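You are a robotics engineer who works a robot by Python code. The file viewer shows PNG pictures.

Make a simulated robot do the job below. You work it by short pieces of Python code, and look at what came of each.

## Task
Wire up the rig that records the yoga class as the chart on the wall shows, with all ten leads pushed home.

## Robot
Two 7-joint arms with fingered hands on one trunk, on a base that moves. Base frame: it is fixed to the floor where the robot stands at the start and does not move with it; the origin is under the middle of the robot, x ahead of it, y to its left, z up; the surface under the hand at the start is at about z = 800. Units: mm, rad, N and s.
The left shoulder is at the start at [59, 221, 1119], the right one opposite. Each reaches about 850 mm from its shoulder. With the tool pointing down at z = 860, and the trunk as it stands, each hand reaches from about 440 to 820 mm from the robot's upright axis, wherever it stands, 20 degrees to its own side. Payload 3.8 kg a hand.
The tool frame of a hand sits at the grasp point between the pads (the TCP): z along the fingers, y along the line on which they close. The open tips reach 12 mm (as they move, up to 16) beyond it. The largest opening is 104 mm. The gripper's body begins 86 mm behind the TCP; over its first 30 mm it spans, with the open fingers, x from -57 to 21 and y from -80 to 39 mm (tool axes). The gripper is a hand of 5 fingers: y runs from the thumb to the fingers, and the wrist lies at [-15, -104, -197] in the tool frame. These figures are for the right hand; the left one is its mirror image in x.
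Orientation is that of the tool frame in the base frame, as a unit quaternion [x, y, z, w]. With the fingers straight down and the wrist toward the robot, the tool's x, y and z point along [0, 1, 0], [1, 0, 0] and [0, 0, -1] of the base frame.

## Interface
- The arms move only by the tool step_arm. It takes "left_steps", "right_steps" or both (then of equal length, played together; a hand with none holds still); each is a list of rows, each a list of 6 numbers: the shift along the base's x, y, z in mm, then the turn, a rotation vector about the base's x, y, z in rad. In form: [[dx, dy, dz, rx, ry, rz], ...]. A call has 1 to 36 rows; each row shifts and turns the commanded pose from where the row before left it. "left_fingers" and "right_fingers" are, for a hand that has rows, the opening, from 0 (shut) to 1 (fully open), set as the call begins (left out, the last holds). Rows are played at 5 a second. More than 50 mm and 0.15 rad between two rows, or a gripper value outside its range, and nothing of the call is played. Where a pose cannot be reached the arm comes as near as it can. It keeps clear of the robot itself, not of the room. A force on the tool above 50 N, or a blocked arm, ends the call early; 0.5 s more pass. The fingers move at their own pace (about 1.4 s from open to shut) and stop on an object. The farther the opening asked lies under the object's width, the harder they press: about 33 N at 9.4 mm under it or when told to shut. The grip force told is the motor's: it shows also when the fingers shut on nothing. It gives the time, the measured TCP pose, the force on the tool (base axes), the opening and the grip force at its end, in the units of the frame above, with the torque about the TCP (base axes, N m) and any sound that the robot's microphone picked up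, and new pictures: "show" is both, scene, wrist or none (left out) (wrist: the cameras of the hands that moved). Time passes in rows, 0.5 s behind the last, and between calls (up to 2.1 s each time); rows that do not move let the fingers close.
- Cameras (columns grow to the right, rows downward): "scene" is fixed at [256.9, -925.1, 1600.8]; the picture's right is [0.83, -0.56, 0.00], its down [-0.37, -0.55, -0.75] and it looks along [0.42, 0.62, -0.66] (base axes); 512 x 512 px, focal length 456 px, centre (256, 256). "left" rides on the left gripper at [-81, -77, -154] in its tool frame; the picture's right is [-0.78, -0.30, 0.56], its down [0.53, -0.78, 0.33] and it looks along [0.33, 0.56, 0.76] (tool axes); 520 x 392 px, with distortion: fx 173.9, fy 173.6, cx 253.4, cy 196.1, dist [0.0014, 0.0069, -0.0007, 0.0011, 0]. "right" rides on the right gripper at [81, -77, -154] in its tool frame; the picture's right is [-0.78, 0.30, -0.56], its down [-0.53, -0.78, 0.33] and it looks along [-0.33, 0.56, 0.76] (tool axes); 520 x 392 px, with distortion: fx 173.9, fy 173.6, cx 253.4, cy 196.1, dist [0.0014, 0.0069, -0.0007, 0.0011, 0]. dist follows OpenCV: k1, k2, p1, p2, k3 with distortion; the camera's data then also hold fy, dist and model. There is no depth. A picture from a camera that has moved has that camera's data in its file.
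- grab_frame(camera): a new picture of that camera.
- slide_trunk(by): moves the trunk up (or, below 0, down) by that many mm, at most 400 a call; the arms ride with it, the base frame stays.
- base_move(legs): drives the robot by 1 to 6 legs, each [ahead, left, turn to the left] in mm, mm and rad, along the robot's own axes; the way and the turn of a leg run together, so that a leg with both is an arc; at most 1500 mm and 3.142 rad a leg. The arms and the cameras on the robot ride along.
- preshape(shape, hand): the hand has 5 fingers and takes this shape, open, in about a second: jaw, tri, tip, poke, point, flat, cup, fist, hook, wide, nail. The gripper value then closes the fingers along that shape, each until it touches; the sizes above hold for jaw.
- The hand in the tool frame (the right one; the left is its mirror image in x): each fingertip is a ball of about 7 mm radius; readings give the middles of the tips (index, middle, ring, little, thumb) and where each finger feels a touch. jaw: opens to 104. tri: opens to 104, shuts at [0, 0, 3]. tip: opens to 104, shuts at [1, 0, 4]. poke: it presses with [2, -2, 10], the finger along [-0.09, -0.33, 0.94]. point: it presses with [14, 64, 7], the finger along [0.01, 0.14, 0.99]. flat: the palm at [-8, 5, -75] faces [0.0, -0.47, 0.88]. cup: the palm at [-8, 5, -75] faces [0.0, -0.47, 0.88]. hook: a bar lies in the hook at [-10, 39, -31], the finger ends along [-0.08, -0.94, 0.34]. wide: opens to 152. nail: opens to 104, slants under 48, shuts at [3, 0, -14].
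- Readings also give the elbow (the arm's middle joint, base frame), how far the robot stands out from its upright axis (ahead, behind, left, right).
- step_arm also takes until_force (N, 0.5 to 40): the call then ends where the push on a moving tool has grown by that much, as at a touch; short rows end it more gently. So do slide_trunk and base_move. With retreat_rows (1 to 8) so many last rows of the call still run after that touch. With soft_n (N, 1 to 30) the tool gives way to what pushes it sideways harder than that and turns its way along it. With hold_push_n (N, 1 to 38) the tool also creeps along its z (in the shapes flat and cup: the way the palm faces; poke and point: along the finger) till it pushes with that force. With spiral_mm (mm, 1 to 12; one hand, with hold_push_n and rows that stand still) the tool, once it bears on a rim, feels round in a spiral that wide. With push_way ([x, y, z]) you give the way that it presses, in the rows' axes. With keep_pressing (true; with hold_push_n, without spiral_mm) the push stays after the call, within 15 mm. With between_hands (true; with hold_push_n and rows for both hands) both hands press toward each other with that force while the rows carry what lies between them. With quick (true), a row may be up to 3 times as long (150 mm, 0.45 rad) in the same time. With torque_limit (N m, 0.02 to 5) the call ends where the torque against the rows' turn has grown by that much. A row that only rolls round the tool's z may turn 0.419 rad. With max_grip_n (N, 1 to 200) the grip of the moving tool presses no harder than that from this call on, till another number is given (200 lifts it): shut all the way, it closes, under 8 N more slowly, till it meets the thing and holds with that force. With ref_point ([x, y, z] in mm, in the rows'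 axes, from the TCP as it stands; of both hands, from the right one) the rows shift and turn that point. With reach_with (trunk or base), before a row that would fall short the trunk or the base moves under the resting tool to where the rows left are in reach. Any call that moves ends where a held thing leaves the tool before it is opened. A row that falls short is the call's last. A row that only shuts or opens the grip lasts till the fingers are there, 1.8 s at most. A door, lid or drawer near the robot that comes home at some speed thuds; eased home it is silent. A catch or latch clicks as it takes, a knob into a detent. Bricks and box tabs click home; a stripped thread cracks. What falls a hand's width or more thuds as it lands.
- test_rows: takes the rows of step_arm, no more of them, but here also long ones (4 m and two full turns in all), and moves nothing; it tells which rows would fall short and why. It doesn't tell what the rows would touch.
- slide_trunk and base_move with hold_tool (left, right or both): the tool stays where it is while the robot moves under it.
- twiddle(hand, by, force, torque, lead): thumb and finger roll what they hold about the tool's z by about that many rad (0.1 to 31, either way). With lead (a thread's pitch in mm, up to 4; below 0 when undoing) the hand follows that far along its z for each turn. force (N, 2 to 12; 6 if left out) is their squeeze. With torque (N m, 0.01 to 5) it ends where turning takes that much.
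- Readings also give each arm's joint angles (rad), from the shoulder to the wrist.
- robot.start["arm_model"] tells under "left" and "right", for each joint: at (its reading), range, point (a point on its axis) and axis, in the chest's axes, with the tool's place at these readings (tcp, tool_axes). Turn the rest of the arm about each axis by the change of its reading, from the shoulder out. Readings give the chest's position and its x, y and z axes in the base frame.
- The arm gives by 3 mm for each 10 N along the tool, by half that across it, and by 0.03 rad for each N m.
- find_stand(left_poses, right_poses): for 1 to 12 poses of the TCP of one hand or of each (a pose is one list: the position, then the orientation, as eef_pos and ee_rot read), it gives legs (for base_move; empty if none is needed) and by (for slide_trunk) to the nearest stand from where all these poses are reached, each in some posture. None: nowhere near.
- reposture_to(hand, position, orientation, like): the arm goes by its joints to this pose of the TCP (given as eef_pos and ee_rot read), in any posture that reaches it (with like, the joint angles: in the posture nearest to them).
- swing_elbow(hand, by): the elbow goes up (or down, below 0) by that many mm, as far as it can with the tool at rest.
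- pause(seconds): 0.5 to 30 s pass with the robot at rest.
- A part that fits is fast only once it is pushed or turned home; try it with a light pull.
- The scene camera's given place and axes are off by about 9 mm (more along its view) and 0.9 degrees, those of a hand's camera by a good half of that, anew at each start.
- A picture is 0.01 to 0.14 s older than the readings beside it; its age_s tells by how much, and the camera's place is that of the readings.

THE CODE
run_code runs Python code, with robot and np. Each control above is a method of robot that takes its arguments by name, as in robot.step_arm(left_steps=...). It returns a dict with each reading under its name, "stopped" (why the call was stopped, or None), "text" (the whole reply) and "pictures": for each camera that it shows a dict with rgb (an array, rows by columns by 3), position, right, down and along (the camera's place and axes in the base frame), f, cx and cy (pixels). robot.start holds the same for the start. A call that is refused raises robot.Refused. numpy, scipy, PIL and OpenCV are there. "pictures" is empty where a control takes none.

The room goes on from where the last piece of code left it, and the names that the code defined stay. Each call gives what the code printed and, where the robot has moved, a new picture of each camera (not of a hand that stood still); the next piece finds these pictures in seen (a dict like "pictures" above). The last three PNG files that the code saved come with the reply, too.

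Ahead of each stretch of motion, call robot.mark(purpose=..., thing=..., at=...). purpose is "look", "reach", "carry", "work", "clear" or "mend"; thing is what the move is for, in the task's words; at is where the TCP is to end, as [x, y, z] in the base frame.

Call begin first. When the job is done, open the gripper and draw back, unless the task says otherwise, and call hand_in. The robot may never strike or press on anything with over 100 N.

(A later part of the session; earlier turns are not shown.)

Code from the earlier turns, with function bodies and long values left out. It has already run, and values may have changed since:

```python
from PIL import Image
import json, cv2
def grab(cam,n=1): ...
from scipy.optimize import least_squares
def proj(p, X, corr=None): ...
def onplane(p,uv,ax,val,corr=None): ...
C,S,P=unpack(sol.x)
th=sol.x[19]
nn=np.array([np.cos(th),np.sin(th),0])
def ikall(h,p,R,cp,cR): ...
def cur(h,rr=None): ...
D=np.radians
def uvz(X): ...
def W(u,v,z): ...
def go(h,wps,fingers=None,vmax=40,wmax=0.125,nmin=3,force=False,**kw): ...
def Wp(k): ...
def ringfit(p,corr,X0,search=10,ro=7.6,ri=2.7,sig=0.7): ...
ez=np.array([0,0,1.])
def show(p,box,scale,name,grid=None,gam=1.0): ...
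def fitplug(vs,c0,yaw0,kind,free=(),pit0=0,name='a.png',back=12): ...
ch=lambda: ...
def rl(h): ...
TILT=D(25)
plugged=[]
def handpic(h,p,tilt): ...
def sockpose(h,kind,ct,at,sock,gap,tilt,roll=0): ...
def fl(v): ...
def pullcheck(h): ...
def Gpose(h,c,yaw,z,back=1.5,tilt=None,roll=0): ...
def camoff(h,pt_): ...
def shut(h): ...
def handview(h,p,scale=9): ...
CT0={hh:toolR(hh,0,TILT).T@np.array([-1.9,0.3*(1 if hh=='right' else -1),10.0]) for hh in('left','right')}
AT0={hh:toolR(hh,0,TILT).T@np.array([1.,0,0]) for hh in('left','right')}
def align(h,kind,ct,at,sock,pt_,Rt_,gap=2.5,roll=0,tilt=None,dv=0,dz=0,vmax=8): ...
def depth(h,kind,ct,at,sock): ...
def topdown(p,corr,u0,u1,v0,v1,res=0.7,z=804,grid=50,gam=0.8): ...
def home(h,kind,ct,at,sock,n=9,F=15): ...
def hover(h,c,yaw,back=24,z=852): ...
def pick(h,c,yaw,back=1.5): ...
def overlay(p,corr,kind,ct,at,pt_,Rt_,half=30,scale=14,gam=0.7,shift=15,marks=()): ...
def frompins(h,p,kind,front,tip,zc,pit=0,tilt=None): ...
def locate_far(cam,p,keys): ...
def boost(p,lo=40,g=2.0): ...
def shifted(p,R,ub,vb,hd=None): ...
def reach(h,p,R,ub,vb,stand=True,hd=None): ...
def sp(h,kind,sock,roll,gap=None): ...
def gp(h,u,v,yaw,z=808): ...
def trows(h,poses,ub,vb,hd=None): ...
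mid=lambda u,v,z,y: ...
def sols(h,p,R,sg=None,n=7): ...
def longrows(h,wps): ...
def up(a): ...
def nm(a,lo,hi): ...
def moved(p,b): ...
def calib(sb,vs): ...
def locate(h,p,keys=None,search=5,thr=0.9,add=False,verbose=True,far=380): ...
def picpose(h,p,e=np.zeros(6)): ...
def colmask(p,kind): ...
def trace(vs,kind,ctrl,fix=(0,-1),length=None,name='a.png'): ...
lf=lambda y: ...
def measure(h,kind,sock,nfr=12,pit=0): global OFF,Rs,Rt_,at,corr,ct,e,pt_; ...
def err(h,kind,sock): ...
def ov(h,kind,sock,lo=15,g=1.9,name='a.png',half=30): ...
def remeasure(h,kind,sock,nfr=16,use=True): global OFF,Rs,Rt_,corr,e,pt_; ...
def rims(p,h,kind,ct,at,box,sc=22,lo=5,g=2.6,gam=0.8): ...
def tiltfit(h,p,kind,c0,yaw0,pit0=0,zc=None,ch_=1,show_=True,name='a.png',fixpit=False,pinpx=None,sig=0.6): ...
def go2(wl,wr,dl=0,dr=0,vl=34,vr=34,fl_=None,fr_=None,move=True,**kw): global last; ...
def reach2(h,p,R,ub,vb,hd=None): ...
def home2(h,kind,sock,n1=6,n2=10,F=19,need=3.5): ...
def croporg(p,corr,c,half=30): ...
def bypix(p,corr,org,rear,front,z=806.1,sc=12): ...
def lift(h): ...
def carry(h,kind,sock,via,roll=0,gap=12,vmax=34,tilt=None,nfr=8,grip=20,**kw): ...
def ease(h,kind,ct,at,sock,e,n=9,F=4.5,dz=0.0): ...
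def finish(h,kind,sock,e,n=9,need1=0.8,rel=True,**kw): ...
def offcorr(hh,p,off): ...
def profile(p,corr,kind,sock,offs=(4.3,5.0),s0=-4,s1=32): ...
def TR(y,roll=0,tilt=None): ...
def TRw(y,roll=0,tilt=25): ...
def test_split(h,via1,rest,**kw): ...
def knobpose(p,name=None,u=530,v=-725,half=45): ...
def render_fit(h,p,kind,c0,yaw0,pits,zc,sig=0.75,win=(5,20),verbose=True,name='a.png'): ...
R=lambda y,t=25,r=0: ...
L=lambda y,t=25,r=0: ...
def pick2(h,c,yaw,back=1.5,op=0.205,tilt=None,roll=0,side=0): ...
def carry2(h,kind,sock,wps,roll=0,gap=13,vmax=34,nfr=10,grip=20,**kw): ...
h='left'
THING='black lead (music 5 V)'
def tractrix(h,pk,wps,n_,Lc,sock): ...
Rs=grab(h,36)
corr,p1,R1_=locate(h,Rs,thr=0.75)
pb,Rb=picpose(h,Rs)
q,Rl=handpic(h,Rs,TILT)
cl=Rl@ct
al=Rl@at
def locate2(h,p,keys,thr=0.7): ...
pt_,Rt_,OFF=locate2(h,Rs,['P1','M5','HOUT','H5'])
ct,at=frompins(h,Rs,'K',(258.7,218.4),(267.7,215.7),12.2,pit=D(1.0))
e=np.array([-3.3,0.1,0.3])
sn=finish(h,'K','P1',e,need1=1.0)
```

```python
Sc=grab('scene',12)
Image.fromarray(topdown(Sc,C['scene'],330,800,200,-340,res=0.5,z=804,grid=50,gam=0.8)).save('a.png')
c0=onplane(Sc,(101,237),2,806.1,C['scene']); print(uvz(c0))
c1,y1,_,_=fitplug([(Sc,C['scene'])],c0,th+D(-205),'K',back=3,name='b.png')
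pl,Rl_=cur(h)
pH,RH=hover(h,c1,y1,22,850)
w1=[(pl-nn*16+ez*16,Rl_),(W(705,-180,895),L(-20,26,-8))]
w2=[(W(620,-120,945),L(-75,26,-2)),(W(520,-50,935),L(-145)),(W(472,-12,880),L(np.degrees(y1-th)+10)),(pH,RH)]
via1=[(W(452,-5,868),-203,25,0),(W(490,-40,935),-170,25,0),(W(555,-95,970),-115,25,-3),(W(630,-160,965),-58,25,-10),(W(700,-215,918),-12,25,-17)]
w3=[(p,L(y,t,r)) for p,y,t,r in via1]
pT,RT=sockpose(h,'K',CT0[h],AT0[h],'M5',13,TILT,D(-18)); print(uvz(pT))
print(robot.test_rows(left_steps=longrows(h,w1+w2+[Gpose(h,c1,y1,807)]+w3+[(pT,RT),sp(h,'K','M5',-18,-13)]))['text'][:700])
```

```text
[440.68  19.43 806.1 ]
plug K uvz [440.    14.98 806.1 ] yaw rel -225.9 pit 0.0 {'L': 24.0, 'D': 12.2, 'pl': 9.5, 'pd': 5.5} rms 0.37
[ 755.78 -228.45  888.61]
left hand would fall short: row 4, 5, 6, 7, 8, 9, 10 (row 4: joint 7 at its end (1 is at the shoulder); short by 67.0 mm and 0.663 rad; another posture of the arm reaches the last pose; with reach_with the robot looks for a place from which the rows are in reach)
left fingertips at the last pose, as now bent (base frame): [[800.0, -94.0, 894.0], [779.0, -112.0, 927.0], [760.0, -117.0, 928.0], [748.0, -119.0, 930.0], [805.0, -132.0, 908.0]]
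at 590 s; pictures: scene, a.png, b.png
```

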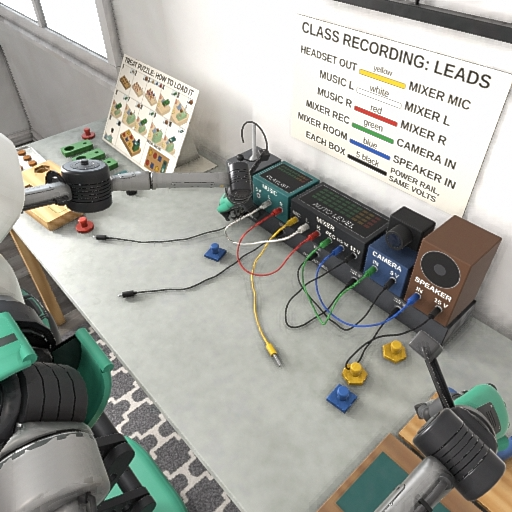

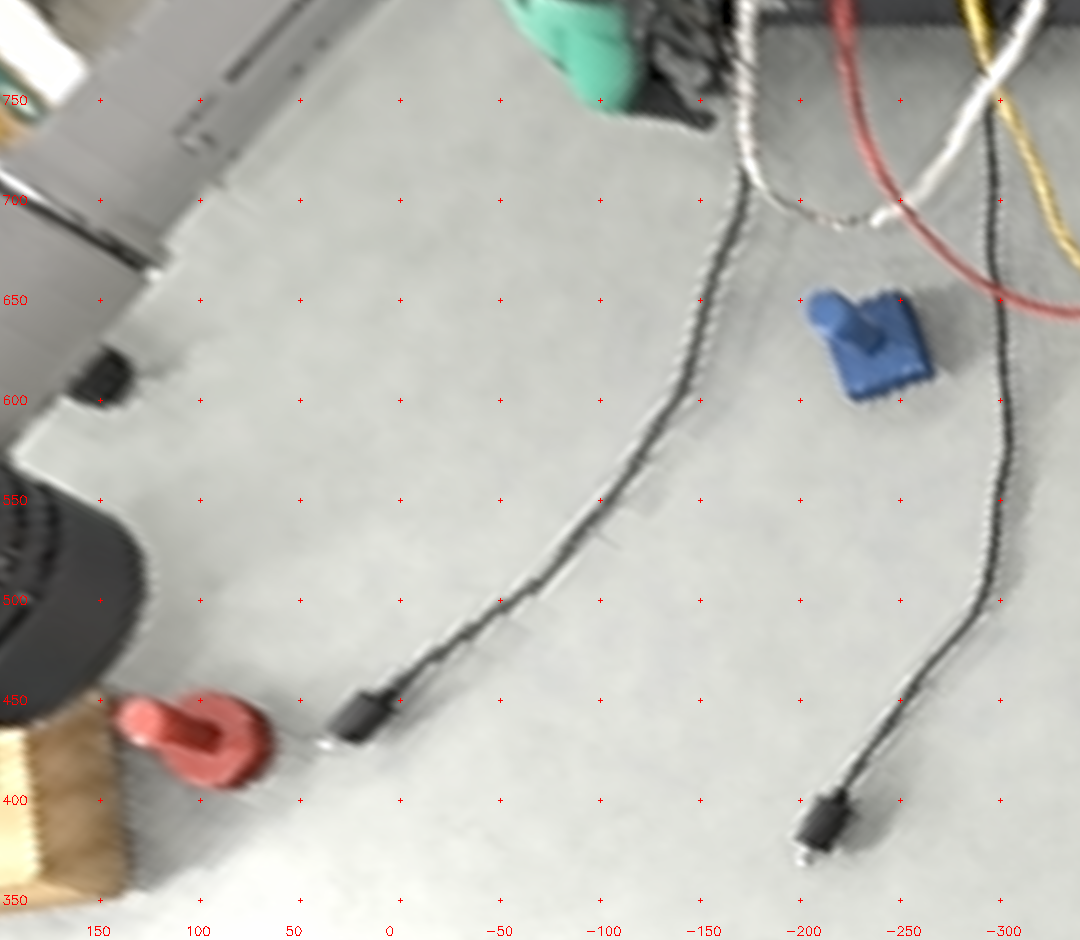

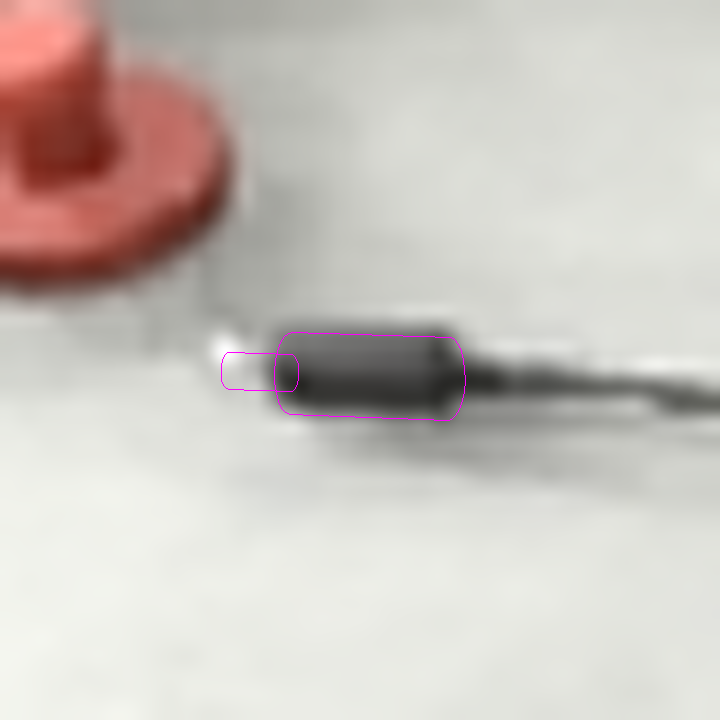

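```python
y1=th+D(134)
pH,RH=hover(h,c1,y1,22,850)
w1=[(pl-nn*16+ez*16,Rl_),(W(700,-178,890),L(8,26,-8))]
w2=[(W(590,-115,915),L(50,26,-2)),(W(495,-45,900),L(100)),(W(462,-9,868),L(128)),(pH,RH)]
via1=[(W(446,8,868),130,25,0),(W(480,-30,925),103,25,0),(W(545,-95,950),70,25,-3),(W(625,-165,945),36,25,-10),(W(700,-217,912),8,25,-17)]
w3=[(p,L(y,t,r)) for p,y,t,r in via1]
print(robot.test_rows(left_steps=longrows(h,w1+w2+[Gpose(h,c1,y1,807)]+w3+[(pT,RT),sp(h,'K','M5',-18,-13)]))['text'][:700])
for p,Rr in w1+w2+[Gpose(h,c1,y1,807)]+w3:
    Q,mar,El,sl=ikall(h,p,Rr,*ch())
    if Q is None: print('none'); continue
    ok=(Q[:,1]<1.5)&(Q[:,5]>0)&(El[:,2]>930); i=np.argmax(np.where(ok,mar,-9)); print(uvz(p).round(0),round(sl),mar[i].round(2),Q[i].round(2),El[i].round(0))
```

```text
every row is in reach
left fingertips at the last pose, as now bent (base frame): [[800.0, -94.0, 894.0], [779.0, -112.0, 927.0], [760.0, -117.0, 928.0], [748.0, -119.0, 930.0], [805.0, -132.0, 908.0]]
[ 760. -196.  840.] 42 0.61 [ 1.73  0.27 -1.89  0.93 -1.96  1.39 -0.54] [ 412.  -45. 1109.]
[ 700. -178.  890.] 107 0.47 [ 1.94  0.45 -2.02  1.38 -1.91  1.54 -0.28] [ 388.    3. 1163.]
[ 590. -115.  915.] 122 0.23 [ 2.17  0.4  -2.31  1.47 -1.37  1.78  0.3 ] [ 378.   -7. 1220.]
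[495. -45. 900.] 117 0.15 [ 2.18  0.64 -2.41  1.44 -0.96  1.85  0.84] [ 340.   55. 1206.]
[462.  -9. 868.] 107 0.19 [ 2.06  0.88 -2.32  1.38 -0.9   1.81  1.13] [ 301.  101. 1166.]
[452.   1. 836.] 103 0.24 [ 1.94  0.95 -2.24  1.36 -0.93  1.77  1.18] [ 290.  112. 1142.]
[437.  16. 793.] 100 0.31 [ 1.85  0.96 -2.24  1.34 -0.98  1.7   1.13] [ 286.  115. 1125.]
[446.   8. 868.] 115 0.18 [ 2.11 -0.23  2.37  1.43  0.56  1.61  0.1 ] [ 414. -142. 1206.]
[480. -30. 925.] 128 0.1 [ 2.24  0.74 -2.39  1.5  -0.97  1.9   0.89] [ 318.   74. 1212.]
[545. -95. 950.] 129 0.17 [ 2.3   0.46 -2.39  1.51 -1.11  1.84  0.52] [ 356.    9. 1247.]
[ 625. -165.  945.] 129 0.31 [ 2.24  0.38 -2.25  1.5  -1.42  1.66  0.15] [ 372.  -13. 1240.]
[ 700. -217.  912.] 108 0.54 [ 1.99  0.44 -2.    1.39 -1.78  1.47 -0.27] [ 387.    0. 1179.]
at 590 s; pictures: scene
```

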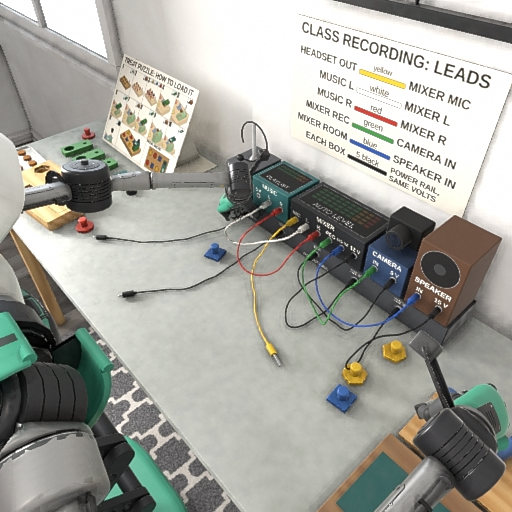

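```python
robot.mark(purpose='reach',thing=THING,at=fl(Gpose(h,c1,y1,808)[0]))
r=go(h,w1+w2,vmax=34,wmax=0.14)
if r:
    Lp=grab(h,16)
    c1,y1,_,_=fitplug([(Lp,C[h])],c1,y1,'K',back=-3)
```

```text
22 every row is in reach
t 594.6 stopped None
left [447.5  64.4 834.3] uvz [452.11   0.61 834.3 ] F [-0.1, -0.1, 0.0] T [0.01, 0.02, 0.03] gap 25.6 grip 0.0 q [1.932, 0.958, -2.213, 1.367, -0.948, 1.777, 1.189] elbow [287.1, 114.7, 1137.7]
  > left joints allow a turn about the tool's z of: [4.189, -1.745]
plug K uvz [437.31  18.97 806.1 ] yaw rel 134.2 pit 0.0 {'L': 24.0, 'D': 12.2, 'pl': 9.5, 'pd': 5.5} rms 0.44
at 595 s; pictures: scene, left, a.png
```

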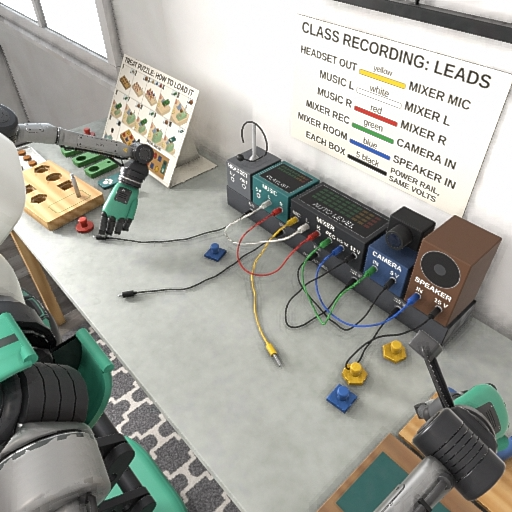

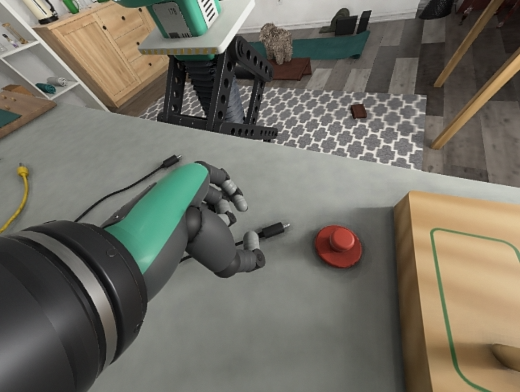

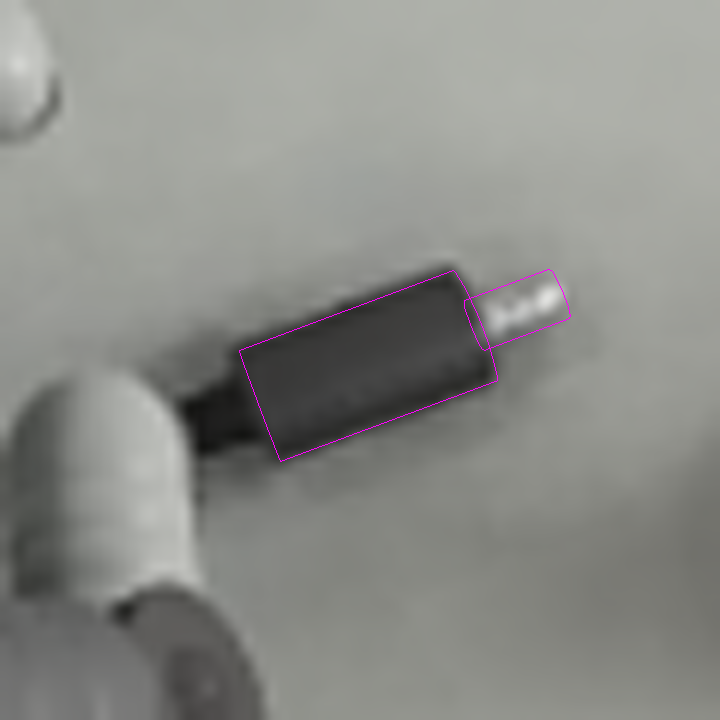

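```python
via1=[(W(443,11,868),130,25,0),(W(480,-25,925),103,25,0),(W(548,-80,955),70,25,-3),(W(630,-150,955),36,25,-10),(W(702,-213,916),8,25,-17)]
w3=[(p,L(y,t,r)) for p,y,t,r in via1]
OFF=W(0.8,-1.6,-0.6)
t=robot.test_rows(left_steps=longrows(h,[Gpose(h,c1,y1,807)]+w3+[(pT,RT)]))['text']; print(t[:100])
if 'every row is in reach' in t:
    ok=pick(h,c1,y1,1.7); print(ok)
    Lp=grab(h,12); Image.fromarray(handview(h,boost(Lp,10,1.5))).save('c.png')
    if ok: ok=carry2(h,'K','M5',w3,roll=D(-18),gap=14,wmax=0.14,vmax=32,nfr=24)
```

```text
every row is in reach
left fingertips at the last pose, as now bent (base frame): [[773.0, -97.0, 89
5 every row is in reach
t 596.0 stopped None
left [427.6  80.8 799.5] uvz [434.72  19.65 799.5 ] F [0.2, 0.5, -0.9] T [0.04, 0.0, -0.05] gap 25.6 grip 0.0 q [1.869, 0.99, -2.232, 1.363, -0.993, 1.719, 1.141] elbow [280.2, 117.0, 1122.8]
  > left joints allow a turn about the tool's z of: [4.189, -1.745]
t 597.4 stopped None
left [428.1  81.4 794. ] uvz [435.3   20.17 794.  ] F [-0.1, 0.6, 3.0] T [0.0, -0.01, -0.03] gap 25.6 grip 0.0 q [1.855, 0.983, -2.232, 1.351, -0.993, 1.71, 1.134] elbow [281.1, 119.5, 1123.4]
  > left joints allow a turn about the tool's z of: [4.189, -1.745]
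['mean force: [-0.06, -0.12, 0.38]', 'fingertips: [[-2.0, 20.2, -13.1], [7.9, -4.4, -46.8], [25.2, -7.1, -55.6], [36.6, -8.9, -62.0], [-2.2, -20.1, -15.4]]', 'touch: [[2.6, 15.1, -7.4], -, -, -, [1.7, -23.4, -7.6]]']
G [439.09  18.41 807.64]
t 599.1 stopped None
left [427.1  79.9 794.2] uvz [434.1   18.83 794.2 ] F [-0.7, -0.2, 1.6] T [-0.01, -0.04, -0.02] gap 8.2 grip 3.6 q [1.854, 0.983, -2.231, 1.353, -0.993, 1.71, 1.134] elbow [282.4, 120.4, 1120.4]
  > left joints allow a turn about the tool's z of: [4.189, -1.745]
['mean force: [0.05, 0.16, 2.78]', 'fingertips: [[-3.5, 10.0, -14.1], [8.3, -4.4, -53.8], [25.1, -6.9, -60.9], [36.3, -7.1, -65.9], [-2.9, -13.8, -14.4]]', 'touch: [[-3.0, 6.7, -12.3], -, -, -, [-1.6, -8.4, -13.9]]']
G [437.89  17.07 807.84]
True
t 600.1 stopped None
left [425.9  79.7 813.1] uvz [432.88  18.8  813.1 ] F [-0.4, 0.5, -1.0] T [0.05, 0.0, -0.02] gap 6.9 grip 5.3 q [1.897, 1.009, -2.22, 1.386, -0.997, 1.747, 1.159] elbow [276.9, 120.1, 1126.6]
  > left joints allow a turn about the tool's z of: [4.189, -1.745]
['fingertips: [[-4.3, 9.7, -12.8], [8.1, -1.4, -58.1], [24.9, -5.1, -63.6], [36.9, -5.9, -70.2], [-2.7, -12.9, -15.1]]', 'touch: [[-3.9, 4.8, -12.6], -, -, -, [-3.7, -7.5, -13.6]]']
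22 every row is in reach
t 605.1 stopped None
left [ 779.5 -119.5  889.2] uvz [ 754.84 -228.3   889.2 ] F [-0.1, 0.1, 0.5] T [-0.01, -0.01, -0.01] gap 6.9 grip 8.4 q [1.93, 0.304, -2.054, 1.093, -1.73, 1.29, -0.52] elbow [404.6, -32.1, 1161.6]
  > left joints allow a turn about the tool's z of: [1.571, -0.698]
['fingertips: [[-4.7, 9.4, -14.3], [7.7, -1.6, -58.6], [25.2, -4.1, -65.3], [37.0, -5.7, -70.5], [-2.7, -12.9, -15.1]]', 'touch: [[-3.2, 4.9, -12.6], -, -, -, [-2.5, -7.9, -12.9]]']
locate ['M5'] true - reading (uvz) [ 1.3  -1.27 -0.13] res 0.03
OFF [-0.18 -2.2  -0.4 ]
in hand (level frame) [-1.51 -0.45 12.2 ] rel G [ 2.32  1.05 -1.46] yaw -3.0 rms 0.77
tip - socket (u,v,z) [-13.16  -2.08   0.73] axis yaw,pitch [-2.88  0.81]
at 605 s; pictures: scene, left, c.png, a.png
```

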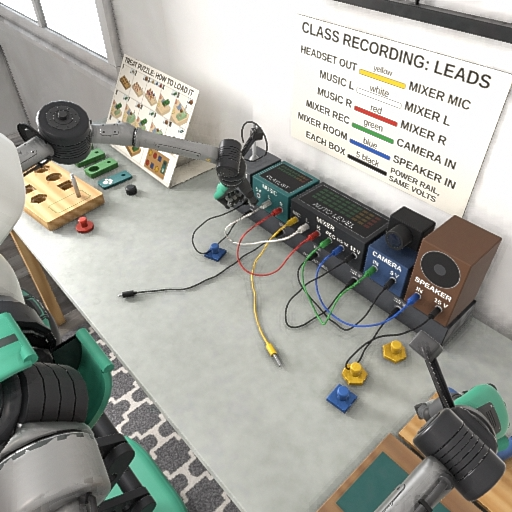

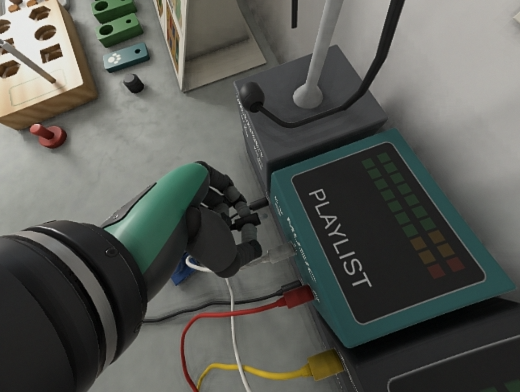

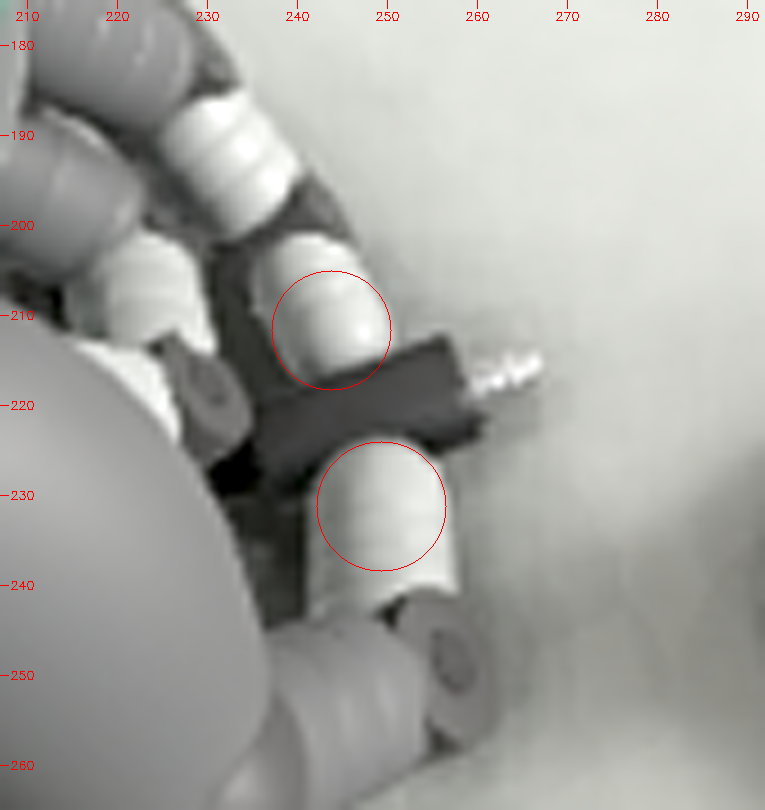

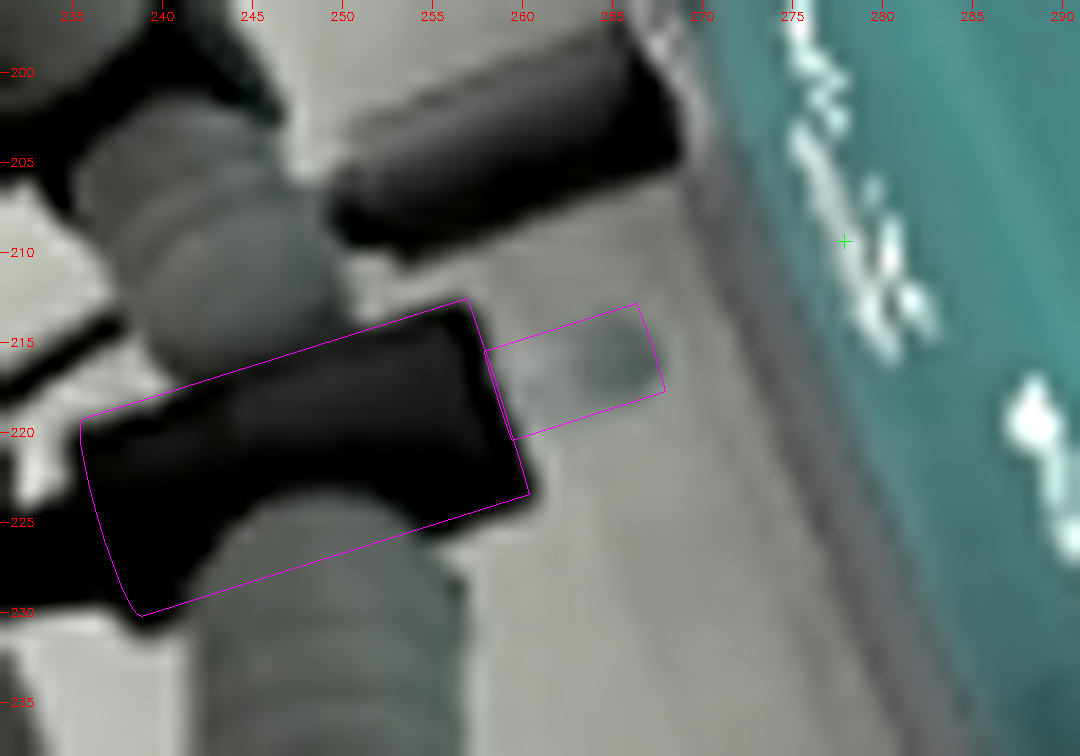

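```python
Rs=grab(h,30)
pt_,Rt_,OFF=locate2(h,Rs,['M5','HOUT','H5'])
ct,at=frompins(h,Rs,'K',(258.7,218.45),(267.7,215.75),12.2,pit=D(1.0))
q,Rl=handpic(h,Rs,TILT); cl=Rl@ct; al=Rl@at
o=render_fit(h,Rs,'K',cl[:2],np.arctan2(al[1],al[0]),[-3,0,4,8],12.2,name=None)
e=err(h,'K','M5')
align(h,'K',ct,at,'M5',pt_,Rt_,gap=4.0,roll=D(-18)); rl(h)
remeasure(h,'K','M5',30,use=False); depth(h,'K',ct,at,'M5')
```

```text
['M5', 'HOUT', 'H5'] OFF [-0.2  -2.18 -0.16] res [ 0.03  0.08 -0.09  0.04  0.09 -0.06]
pin length 10.0 centre [-1.63 -0.8  12.21] yaw -4.4
-3 cost 11202 x,y [-1.48 -0.93] yaw -0.8 dr 0.55
0 cost 10935 x,y [-1.27 -1.  ] yaw -2.0 dr 0.5
4 cost 10101 x,y [-1.6  -0.98] yaw -3.7 dr 0.66
8 cost 12728 x,y [-1.65 -1.28] yaw -4.3 dr 0.59
tip - socket (u,v,z) [-13.34  -2.76   1.58] axis yaw,pitch [-3.9   2.13]
t 606.3 stopped None
left [ 789.5 -115.1  888.1] uvz [ 765.36 -225.36  888.1 ] F [0.2, -0.1, -0.2] T [0.01, -0.02, -0.01] gap 6.8 grip 8.9 q [1.892, 0.223, -2.037, 0.92, -1.679, 1.346, -0.569] elbow [414.8, -56.5, 1151.0]
  > left joints allow a turn about the tool's z of: [3.491, -0.349]
['fingertips: [[-4.7, 9.4, -14.3], [7.7, -1.6, -58.6], [25.2, -4.1, -65.3], [37.0, -5.7, -70.5], [-2.7, -12.9, -15.1]]', 'touch: [[-2.7, 4.6, -13.0], -, -, -, [-2.9, -7.7, -13.8]]']
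locate [] true - reading (uvz) [-0.16  0.97 -0.73] res None
tip - socket (u,v,z) [-4.12  1.61 -1.33] axis yaw,pitch [ 0.2 -0.2]
tip by readings [-3.78  2.82 -0.4 ]
at 606 s; pictures: scene, left, a.png
```

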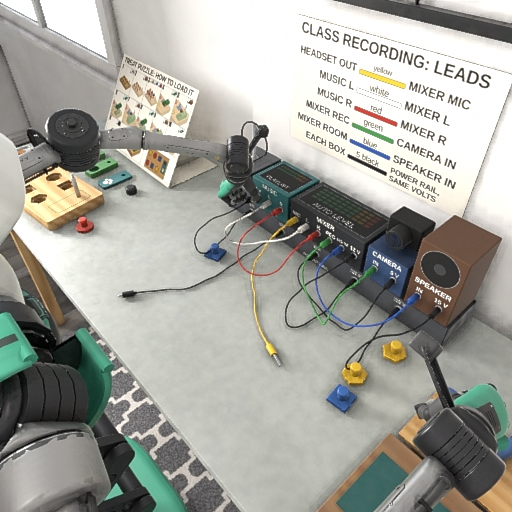

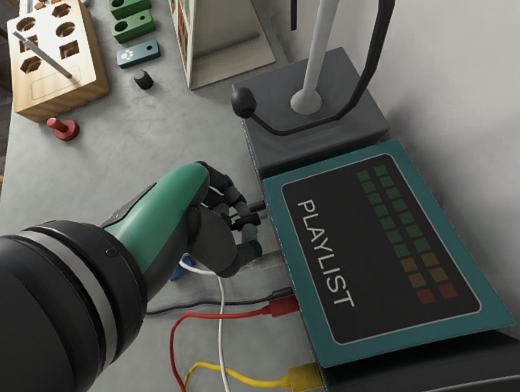

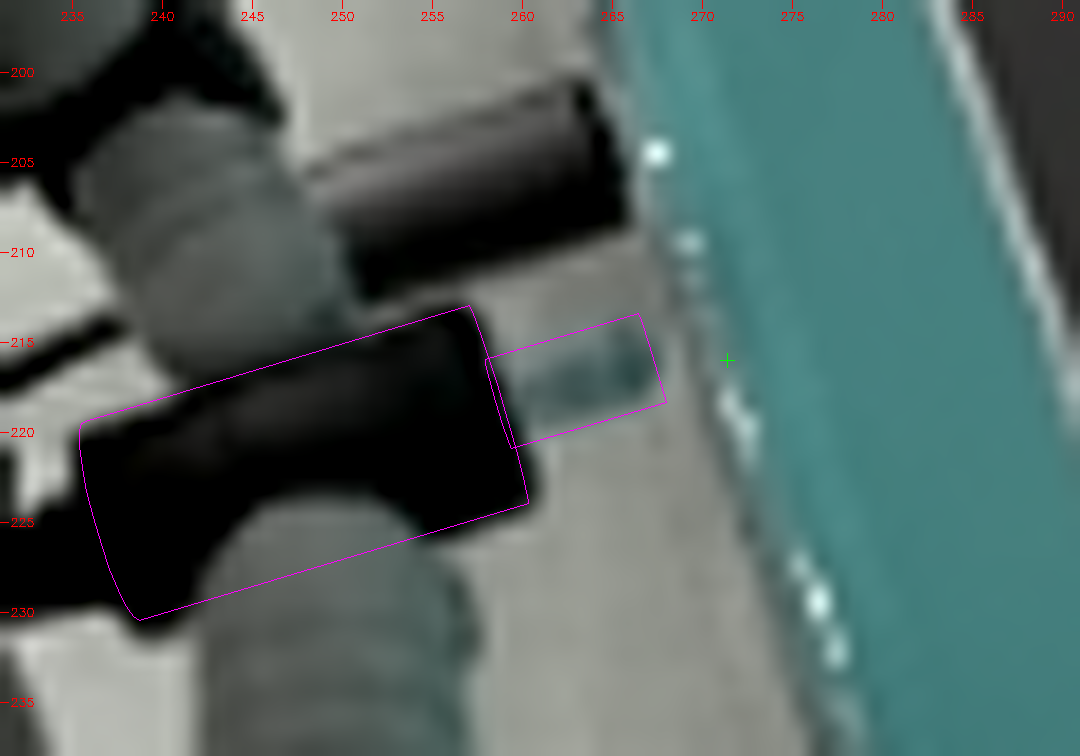

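```python
e=np.array([-3.8,0.5,-0.5]); sn=finish(h,'K','M5',e,need1=1.0); print(sn,plugged)
```

```text
t 608.8 stopped None
left [ 794.8 -114.9  888.5] uvz [ 770.63 -225.91  888.5 ] F [-3.6, -1.0, -0.2] T [-0.01, -0.04, 0.04] gap 7.1 grip 10.8 q [1.88, 0.201, -2.033, 0.869, -1.676, 1.344, -0.593] elbow [417.7, -62.0, 1147.6]
  > left joints allow a turn about the tool's z of: [3.316, -0.349]
['mean force: [-1.81, -0.24, 0.19]', 'fingertips: [[-4.7, 9.4, -14.3], [7.7, -1.6, -58.6], [25.2, -4.1, -65.3], [36.8, -5.7, -69.5], [-2.7, -12.9, -15.1]]', 'touch: [[-2.0, 4.4, -12.6], -, -, -, [-3.8, -8.4, -12.5]]']
tip by readings [1.5  2.17 0.02]
t 610.3 stopped None
left [ 797.5 -113.9  889.2] uvz [ 773.45 -225.3   889.2 ] F [-8.7, 0.8, -0.9] T [0.01, -0.1, 0.07] gap 6.8 grip 12.6 q [1.871, 0.185, -2.03, 0.833, -1.672, 1.344, -0.611] elbow [418.5, -67.8, 1144.1]
  > left joints allow a turn about the tool's z of: [3.316, -0.349]
['mean force: [-5.62, -0.18, -0.84]', 'fingertips: [[-5.1, 8.9, -13.8], [7.7, -1.6, -58.6], [25.2, -4.1, -65.3], [36.8, -5.7, -69.5], [-1.7, -13.3, -14.4]]', 'touch: [[-5.1, 4.8, -10.9], -, -, -, [-4.5, -7.5, -12.5]]']
tip by readings [4.3  2.87 0.71]
t 612.5 stopped None
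left [ 804.9 -112.9  890.5] uvz [ 780.91 -225.35  890.5 ] F [-16.7, -2.1, -0.8] T [0.02, -0.23, 0.01] gap 6.4 grip 20.4 q [1.848, 0.143, -2.023, 0.742, -1.667, 1.34, -0.658] elbow [418.5, -79.4, 1136.4]
  > left joints allow a turn about the tool's z of: [1.745, -0.175]
  > heard: snap
['mean force: [-11.99, -1.94, -0.39]', 'fingertips: [[-3.1, 8.7, -14.2], [7.7, -1.6, -58.6], [25.2, -4.1, -65.3], [36.8, -5.7, -69.5], [-2.5, -13.3, -15.7]]', 'touch: [[-3.5, 5.2, -10.8], -, -, -, [-5.0, -8.6, -12.0]]']
tip by readings [11.75  2.77  2.05]
snap True
t 613.7 stopped None
left [ 801.5 -113.3  888.8] uvz [ 777.49 -225.27  888.8 ] F [5.4, -1.0, -0.6] T [-0.01, 0.06, -0.09] gap 5.3 grip 20.3 q [1.869, 0.182, -2.026, 0.822, -1.674, 1.342, -0.62] elbow [417.8, -69.1, 1144.9]
  > left joints allow a turn about the tool's z of: [3.316, -0.349]
moved back 3.4 mean F [-1.73, -0.77, -0.31]
t 615.4 stopped None
left [ 800.8 -113.5  888.8] uvz [ 776.77 -225.37  888.8 ] F [-0.3, -0.1, 0.0] T [0.0, -0.02, -0.02] gap 25.8 grip 0.0 q [1.868, 0.183, -2.026, 0.826, -1.676, 1.344, -0.618] elbow [420.9, -67.9, 1144.4]
  > left joints allow a turn about the tool's z of: [3.316, -0.349]
True ['P3', 'P2', 'MR', 'XMIC', 'XL', 'XR', 'P5', 'S15', 'SIN', 'ML', 'C5', 'P4', 'XREC', 'XROOM', 'X12', 'CIN', 'P1', 'M5']
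at 615 s; pictures: scene, left
```

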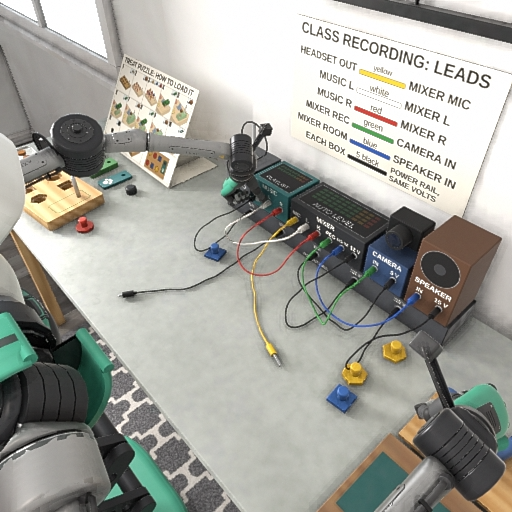

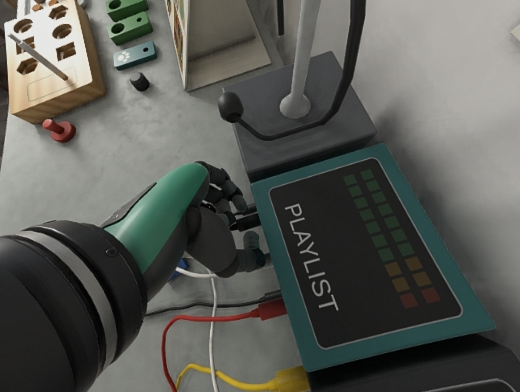

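```python
Sc=grab('scene',12)
cY,yY,_,_=fitplug([(Sc,C['scene'])],W(527,-552,806.6),th+D(-105),'Y',back=3,name='b.png')
pl,Rl_=cur(h)
pH,RH=hover(h,cY,yY,22,850)
w1=[(pl-nn*16+ez*16,Rl_),(pl-nn*68+ez*66,Rl_),(W(590,-340,975),L(-50,27,-6)),(W(535,-480,915),L(-95)),(pH,RH)]
viaY=[(W(520,-540,850),-104,25,0),(W(508,-440,888),-102,25,0),(W(515,-310,910),-92,25,0),(W(575,-192,935),-62,25,-2),(W(650,-160,930),-24,25,-4),(W(702,-167,898),-2,25,-5)]
wY=[(p,L(y,t,r)) for p,y,t,r in viaY]
pT,RT=sockpose(h,'Y',CT0[h],AT0[h],'HOUT',13,TILT,D(-5)); print(uvz(pT))
t=robot.test_rows(left_steps=longrows(h,w1+[Gpose(h,cY,yY,807)]+wY+[(pT,RT),sp(h,'Y','HOUT',-5,-35)]))['text']; print(t[:600])
if 'every row is in reach' in t:
    robot.mark(purpose='clear',thing=THING,at=fl(w1[1][0]))
    THING='yellow lead'
    robot.mark(purpose='reach',thing=THING,at=fl(Gpose(h,cY,yY,808)[0]))
    r=go(h,w1,vmax=36,wmax=0.14)
    if r:
        Lp=grab(h,16)
        cY,yY,_,_=fitplug([(Lp,C[h])],cY,yY,'Y',back=-3)
```

```text
plug Y uvz [ 526.56 -551.89  806.6 ] yaw rel -107.4 pit 0.0 {'L': 25.0, 'D': 13.2, 'pl': 30.0, 'pd': 6.3} rms 0.35
[ 734.78 -167.67  888.2 ]
every row is in reach
left fingertips at the last pose, as now bent (base frame): [[790.0, -35.0, 900.0], [769.0, -60.0, 928.0], [752.0, -64.0, 929.0], [738.0, -68.0, 930.0], [796.0, -76.0, 905.0]]
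20 every row is in reach
t 619.9 stopped None
left [ 602.5 -455.1  835.6] uvz [ 532.25 -535.57  835.6 ] F [-0.3, 0.0, 0.4] T [0.01, 0.0, -0.01] gap 25.8 grip 0.0 q [1.887, 0.199, -2.053, 1.721, -2.292, 0.62, -1.274] elbow [416.8, -62.3, 1151.5]
  > left joints allow a turn about the tool's z of: [2.269, -2.094]
plug Y uvz [ 525.11 -553.64  806.6 ] yaw rel -107.6 pit 0.0 {'L': 25.0, 'D': 13.2, 'pl': 30.0, 'pd': 6.3} rms 0.15
at 620 s; pictures: scene, left, b.png, a.png
```

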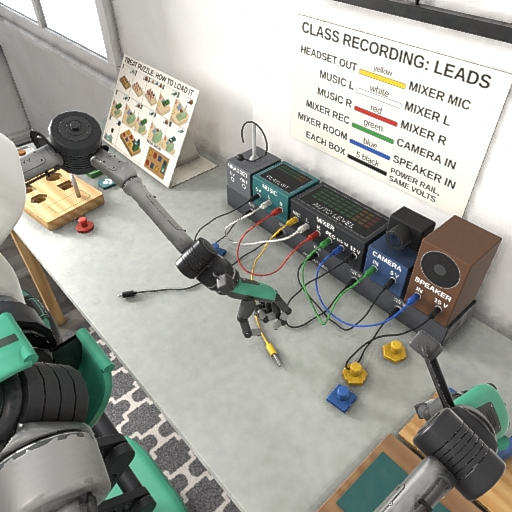

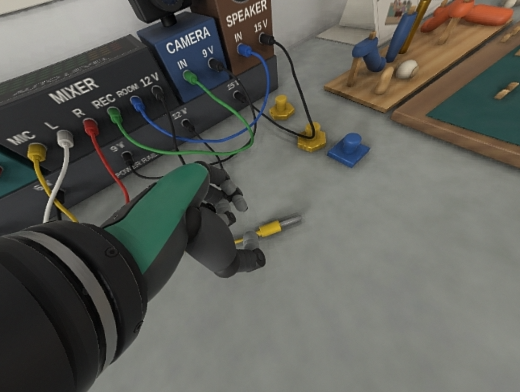

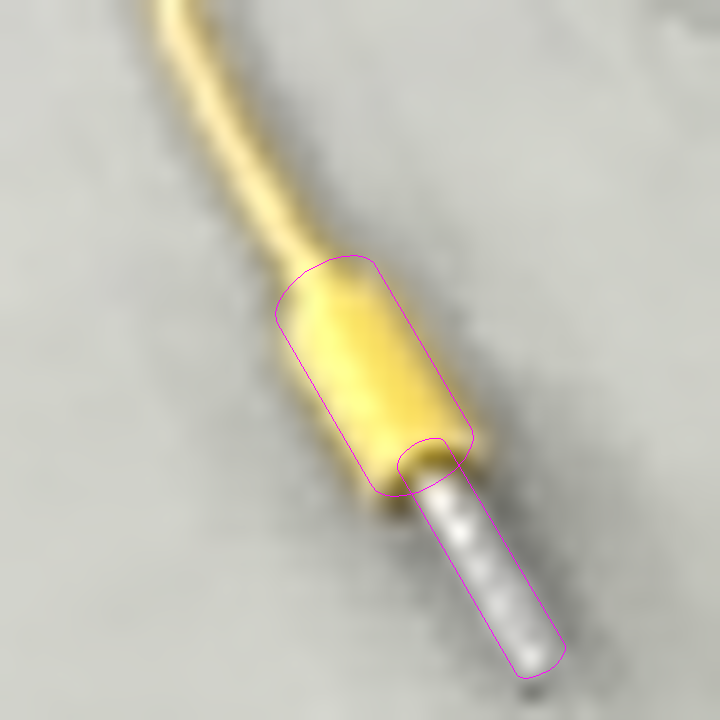

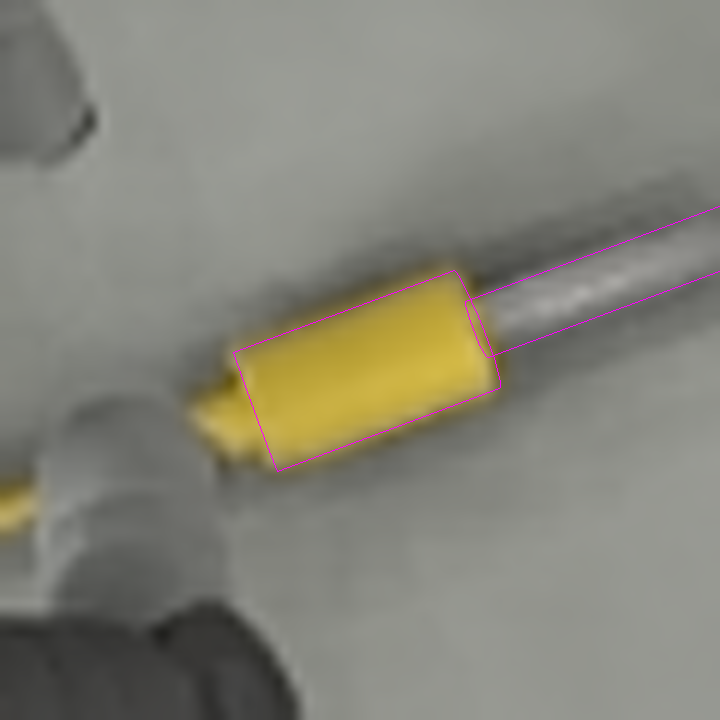

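```python
OFF=W(0.2,-2.0,-0.3)
ok=pick(h,cY,yY,1.7); print(ok)
Lp=grab(h,16); show(boost(Lp,20,1.8),(225,190,300,245),14,'c.png',grid=5,gam=0.9)
if ok: ok=carry2(h,'Y','HOUT',wY,roll=D(-5),gap=12,wmax=0.14,vmax=32,nfr=24); ov(h,'Y','HOUT',half=38)
```

```text
5 every row is in reach
t 621.1 stopped None
left [ 598.3 -476.   797.7] uvz [ 525.14 -555.67  797.7 ] F [0.3, 0.2, 0.2] T [-0.03, 0.01, 0.02] gap 25.8 grip 0.0 q [1.778, 0.126, -2.056, 1.635, -2.396, 0.632, -1.218] elbow [419.1, -83.8, 1117.0]
  > left joints allow a turn about the tool's z of: [2.094, -1.745]
t 622.6 stopped None
left [ 599.  -475.4  794.4] uvz [ 525.92 -555.17  794.4 ] F [-0.4, 0.3, 3.3] T [0.04, 0.0, 0.03] gap 26.1 grip 0.0 q [1.765, 0.122, -2.058, 1.625, -2.41, 0.628, -1.216] elbow [421.2, -83.7, 1112.5]
  > left joints allow a turn about the tool's z of: [2.094, -1.745]
['mean force: [0.25, -0.14, 1.1]', 'fingertips: [[-2.0, 20.1, -14.1], [8.9, -4.1, -48.0], [24.4, -6.7, -54.9], [36.4, -7.1, -61.8], [-2.4, -20.7, -15.6]]', 'touch: [[3.1, 19.3, -8.3], -, -, -, [1.6, -23.6, -8.0]]']
G [ 525.66 -551.09  808.07]
t 624.1 stopped None
left [ 599.1 -475.3  794. ] uvz [ 526.03 -555.09  794.  ] F [-0.5, 0.1, 3.0] T [0.01, 0.03, 0.01] gap 9.0 grip 5.6 q [1.763, 0.122, -2.058, 1.627, -2.414, 0.63, -1.215] elbow [426.4, -88.4, 1113.4]
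  > left joints allow a turn about the tool's z of: [2.094, -1.745]
['mean force: [0.16, 0.22, 3.1]', 'fingertips: [[-4.0, 9.6, -14.1], [8.3, -2.9, -50.4], [25.0, -6.9, -59.9], [36.0, -8.1, -63.9], [-3.7, -13.9, -16.2]]', 'touch: [[-1.3, 7.1, -11.8], -, -, -, [-2.0, -8.9, -13.1]]']
G [ 525.77 -551.    807.67]
True
t 625.1 stopped None
left [ 596.8 -476.4  813.7] uvz [ 523.6  -555.85  813.7 ] F [0.8, -1.2, 0.3] T [-0.03, -0.02, 0.0] gap 7.7 grip 5.3 q [1.806, 0.136, -2.042, 1.66, -2.363, 0.644, -1.234] elbow [421.0, -79.4, 1122.8]
  > left joints allow a turn about the tool's z of: [2.094, -1.92]
['fingertips: [[-4.0, 9.6, -14.1], [9.1, -2.0, -57.8], [24.2, -4.2, -65.2], [36.8, -6.4, -70.4], [-3.2, -12.3, -14.9]]', 'touch: [[-2.8, 5.6, -12.9], -, -, -, [-3.0, -7.8, -14.7]]']
24 every row is in reach
t 630.6 stopped None
left [753.1 -58.5 886.5] uvz [ 737.31 -164.19  886.5 ] F [0.8, -0.1, 0.2] T [-0.02, 0.0, 0.0] gap 6.4 grip 9.0 q [1.885, 0.422, -1.99, 1.234, -1.998, 1.463, -0.515] elbow [395.7, -2.5, 1150.6]
  > left joints allow a turn about the tool's z of: [2.793, -1.047]
['fingertips: [[-4.0, 9.6, -13.5], [9.3, -2.1, -58.6], [24.9, -3.1, -66.9], [36.7, -4.9, -70.9], [-3.2, -12.3, -14.9]]', 'touch: [[-3.2, 5.3, -12.5], -, -, -, [-3.5, -8.1, -13.6]]']
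locate ['H5'] true - reading (uvz) [ 1.22 -2.53 -1.44] res 0.03
OFF [ 0.62 -1.81 -1.04]
in hand (level frame) [-0.29 -1.16 12.2 ] rel G [ 3.54  0.34 -1.46] yaw -1.7 rms 0.19
tip - socket (u,v,z) [-8.57 -0.97 -2.96] axis yaw,pitch [-1.8   0.17]
at 631 s; pictures: scene, left, c.png, a.png
```

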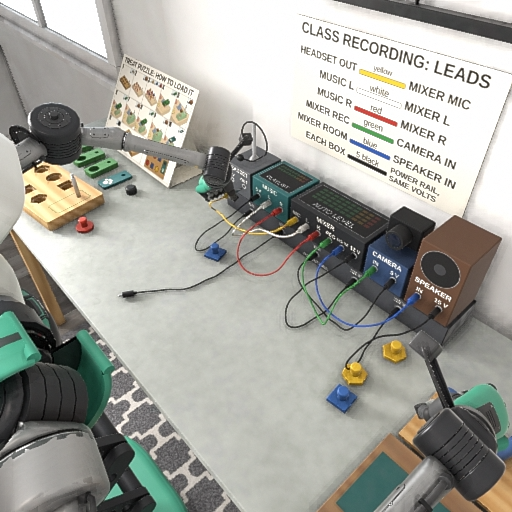

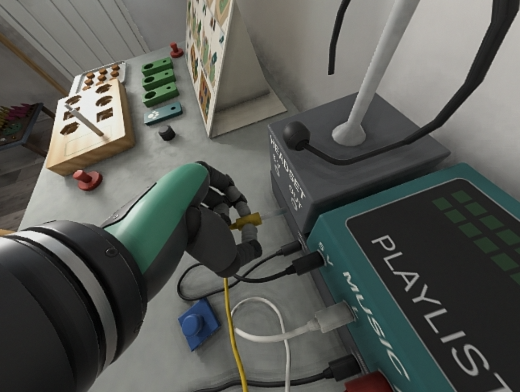

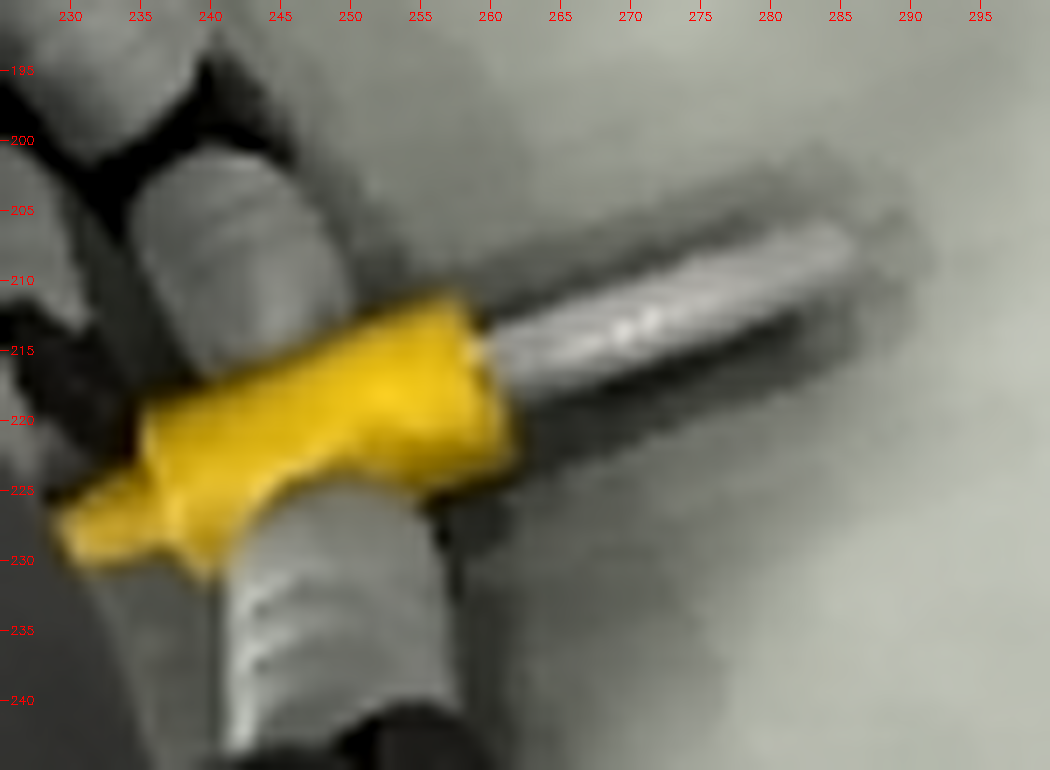

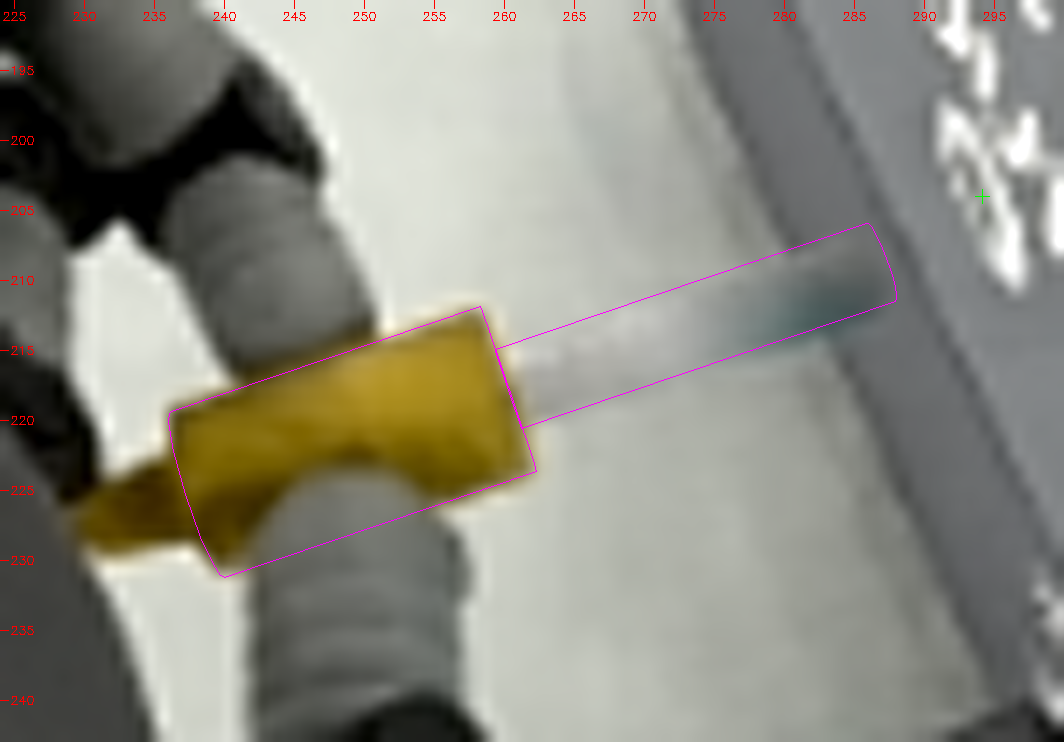

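```python
Rs=grab(h,40)
pt_,Rt_,OFF=locate2(h,Rs,['HOUT','H5'])
q,Rl=handpic(h,Rs,TILT); cl=Rl@ct; al=Rl@at
o=render_fit(h,Rs,'Y',cl[:2],D(-3),[-8,-4,0,3,6,10],12.2,name='b.png')
o=render_fit(h,Lp,'Y',cl[:2],D(0),[-8,-4,0,3,6,10],12.2,name=None)
show(boost(Rs,55,2.6),(225,190,300,245),14,'c.png',grid=5,gam=1.0)
I=Rs['rgb'][190:245,225:300].astype(np.float32); ch_=(I[...,2]-I[...,1]*0.5-I[...,0]*0.5); ch_=np.clip(128+(ch_-np.median(ch_))*14,0,255)
Image.fromarray(cv2.resize(ch_.astype(np.uint8),None,fx=14,fy=14,interpolation=cv2.INTER_CUBIC)).save('a.png')
```

```text
['HOUT', 'H5'] OFF [ 0.55 -2.   -0.8 ] res [0.02 0.05 0.02 0.01]
-8 cost 5128 x,y [-0.96 -1.06] yaw 1.7 dr 0.17
-4 cost 5032 x,y [-0.64 -1.03] yaw -0.8 dr 0.07
0 cost 5374 x,y [-0.33 -1.09] yaw -2.4 dr 0.04
3 cost 6298 x,y [-0.35 -1.11] yaw -3.8 dr 0.04
6 cost 7887 x,y [-0.42 -1.25] yaw -4.7 dr 0.03
10 cost 11326 x,y [-0.32 -1.5 ] yaw -5.4 dr -0.12
-8 cost 12715 x,y [-1.08 -0.43] yaw 1.9 dr 0.33
-4 cost 12644 x,y [-0.75 -0.77] yaw 0.8 dr 0.51
0 cost 12627 x,y [-0.37 -0.93] yaw -0.7 dr 0.55
3 cost 12315 x,y [-0.28 -0.69] yaw -3.2 dr 0.45
6 cost 11052 x,y [ 0.41 -0.82] yaw -4.2 dr 0.6
10 cost 11194 x,y [ 0.79 -0.99] yaw -5.3 dr 0.42
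at 631 s; pictures: b.png, c.png, a.png
```

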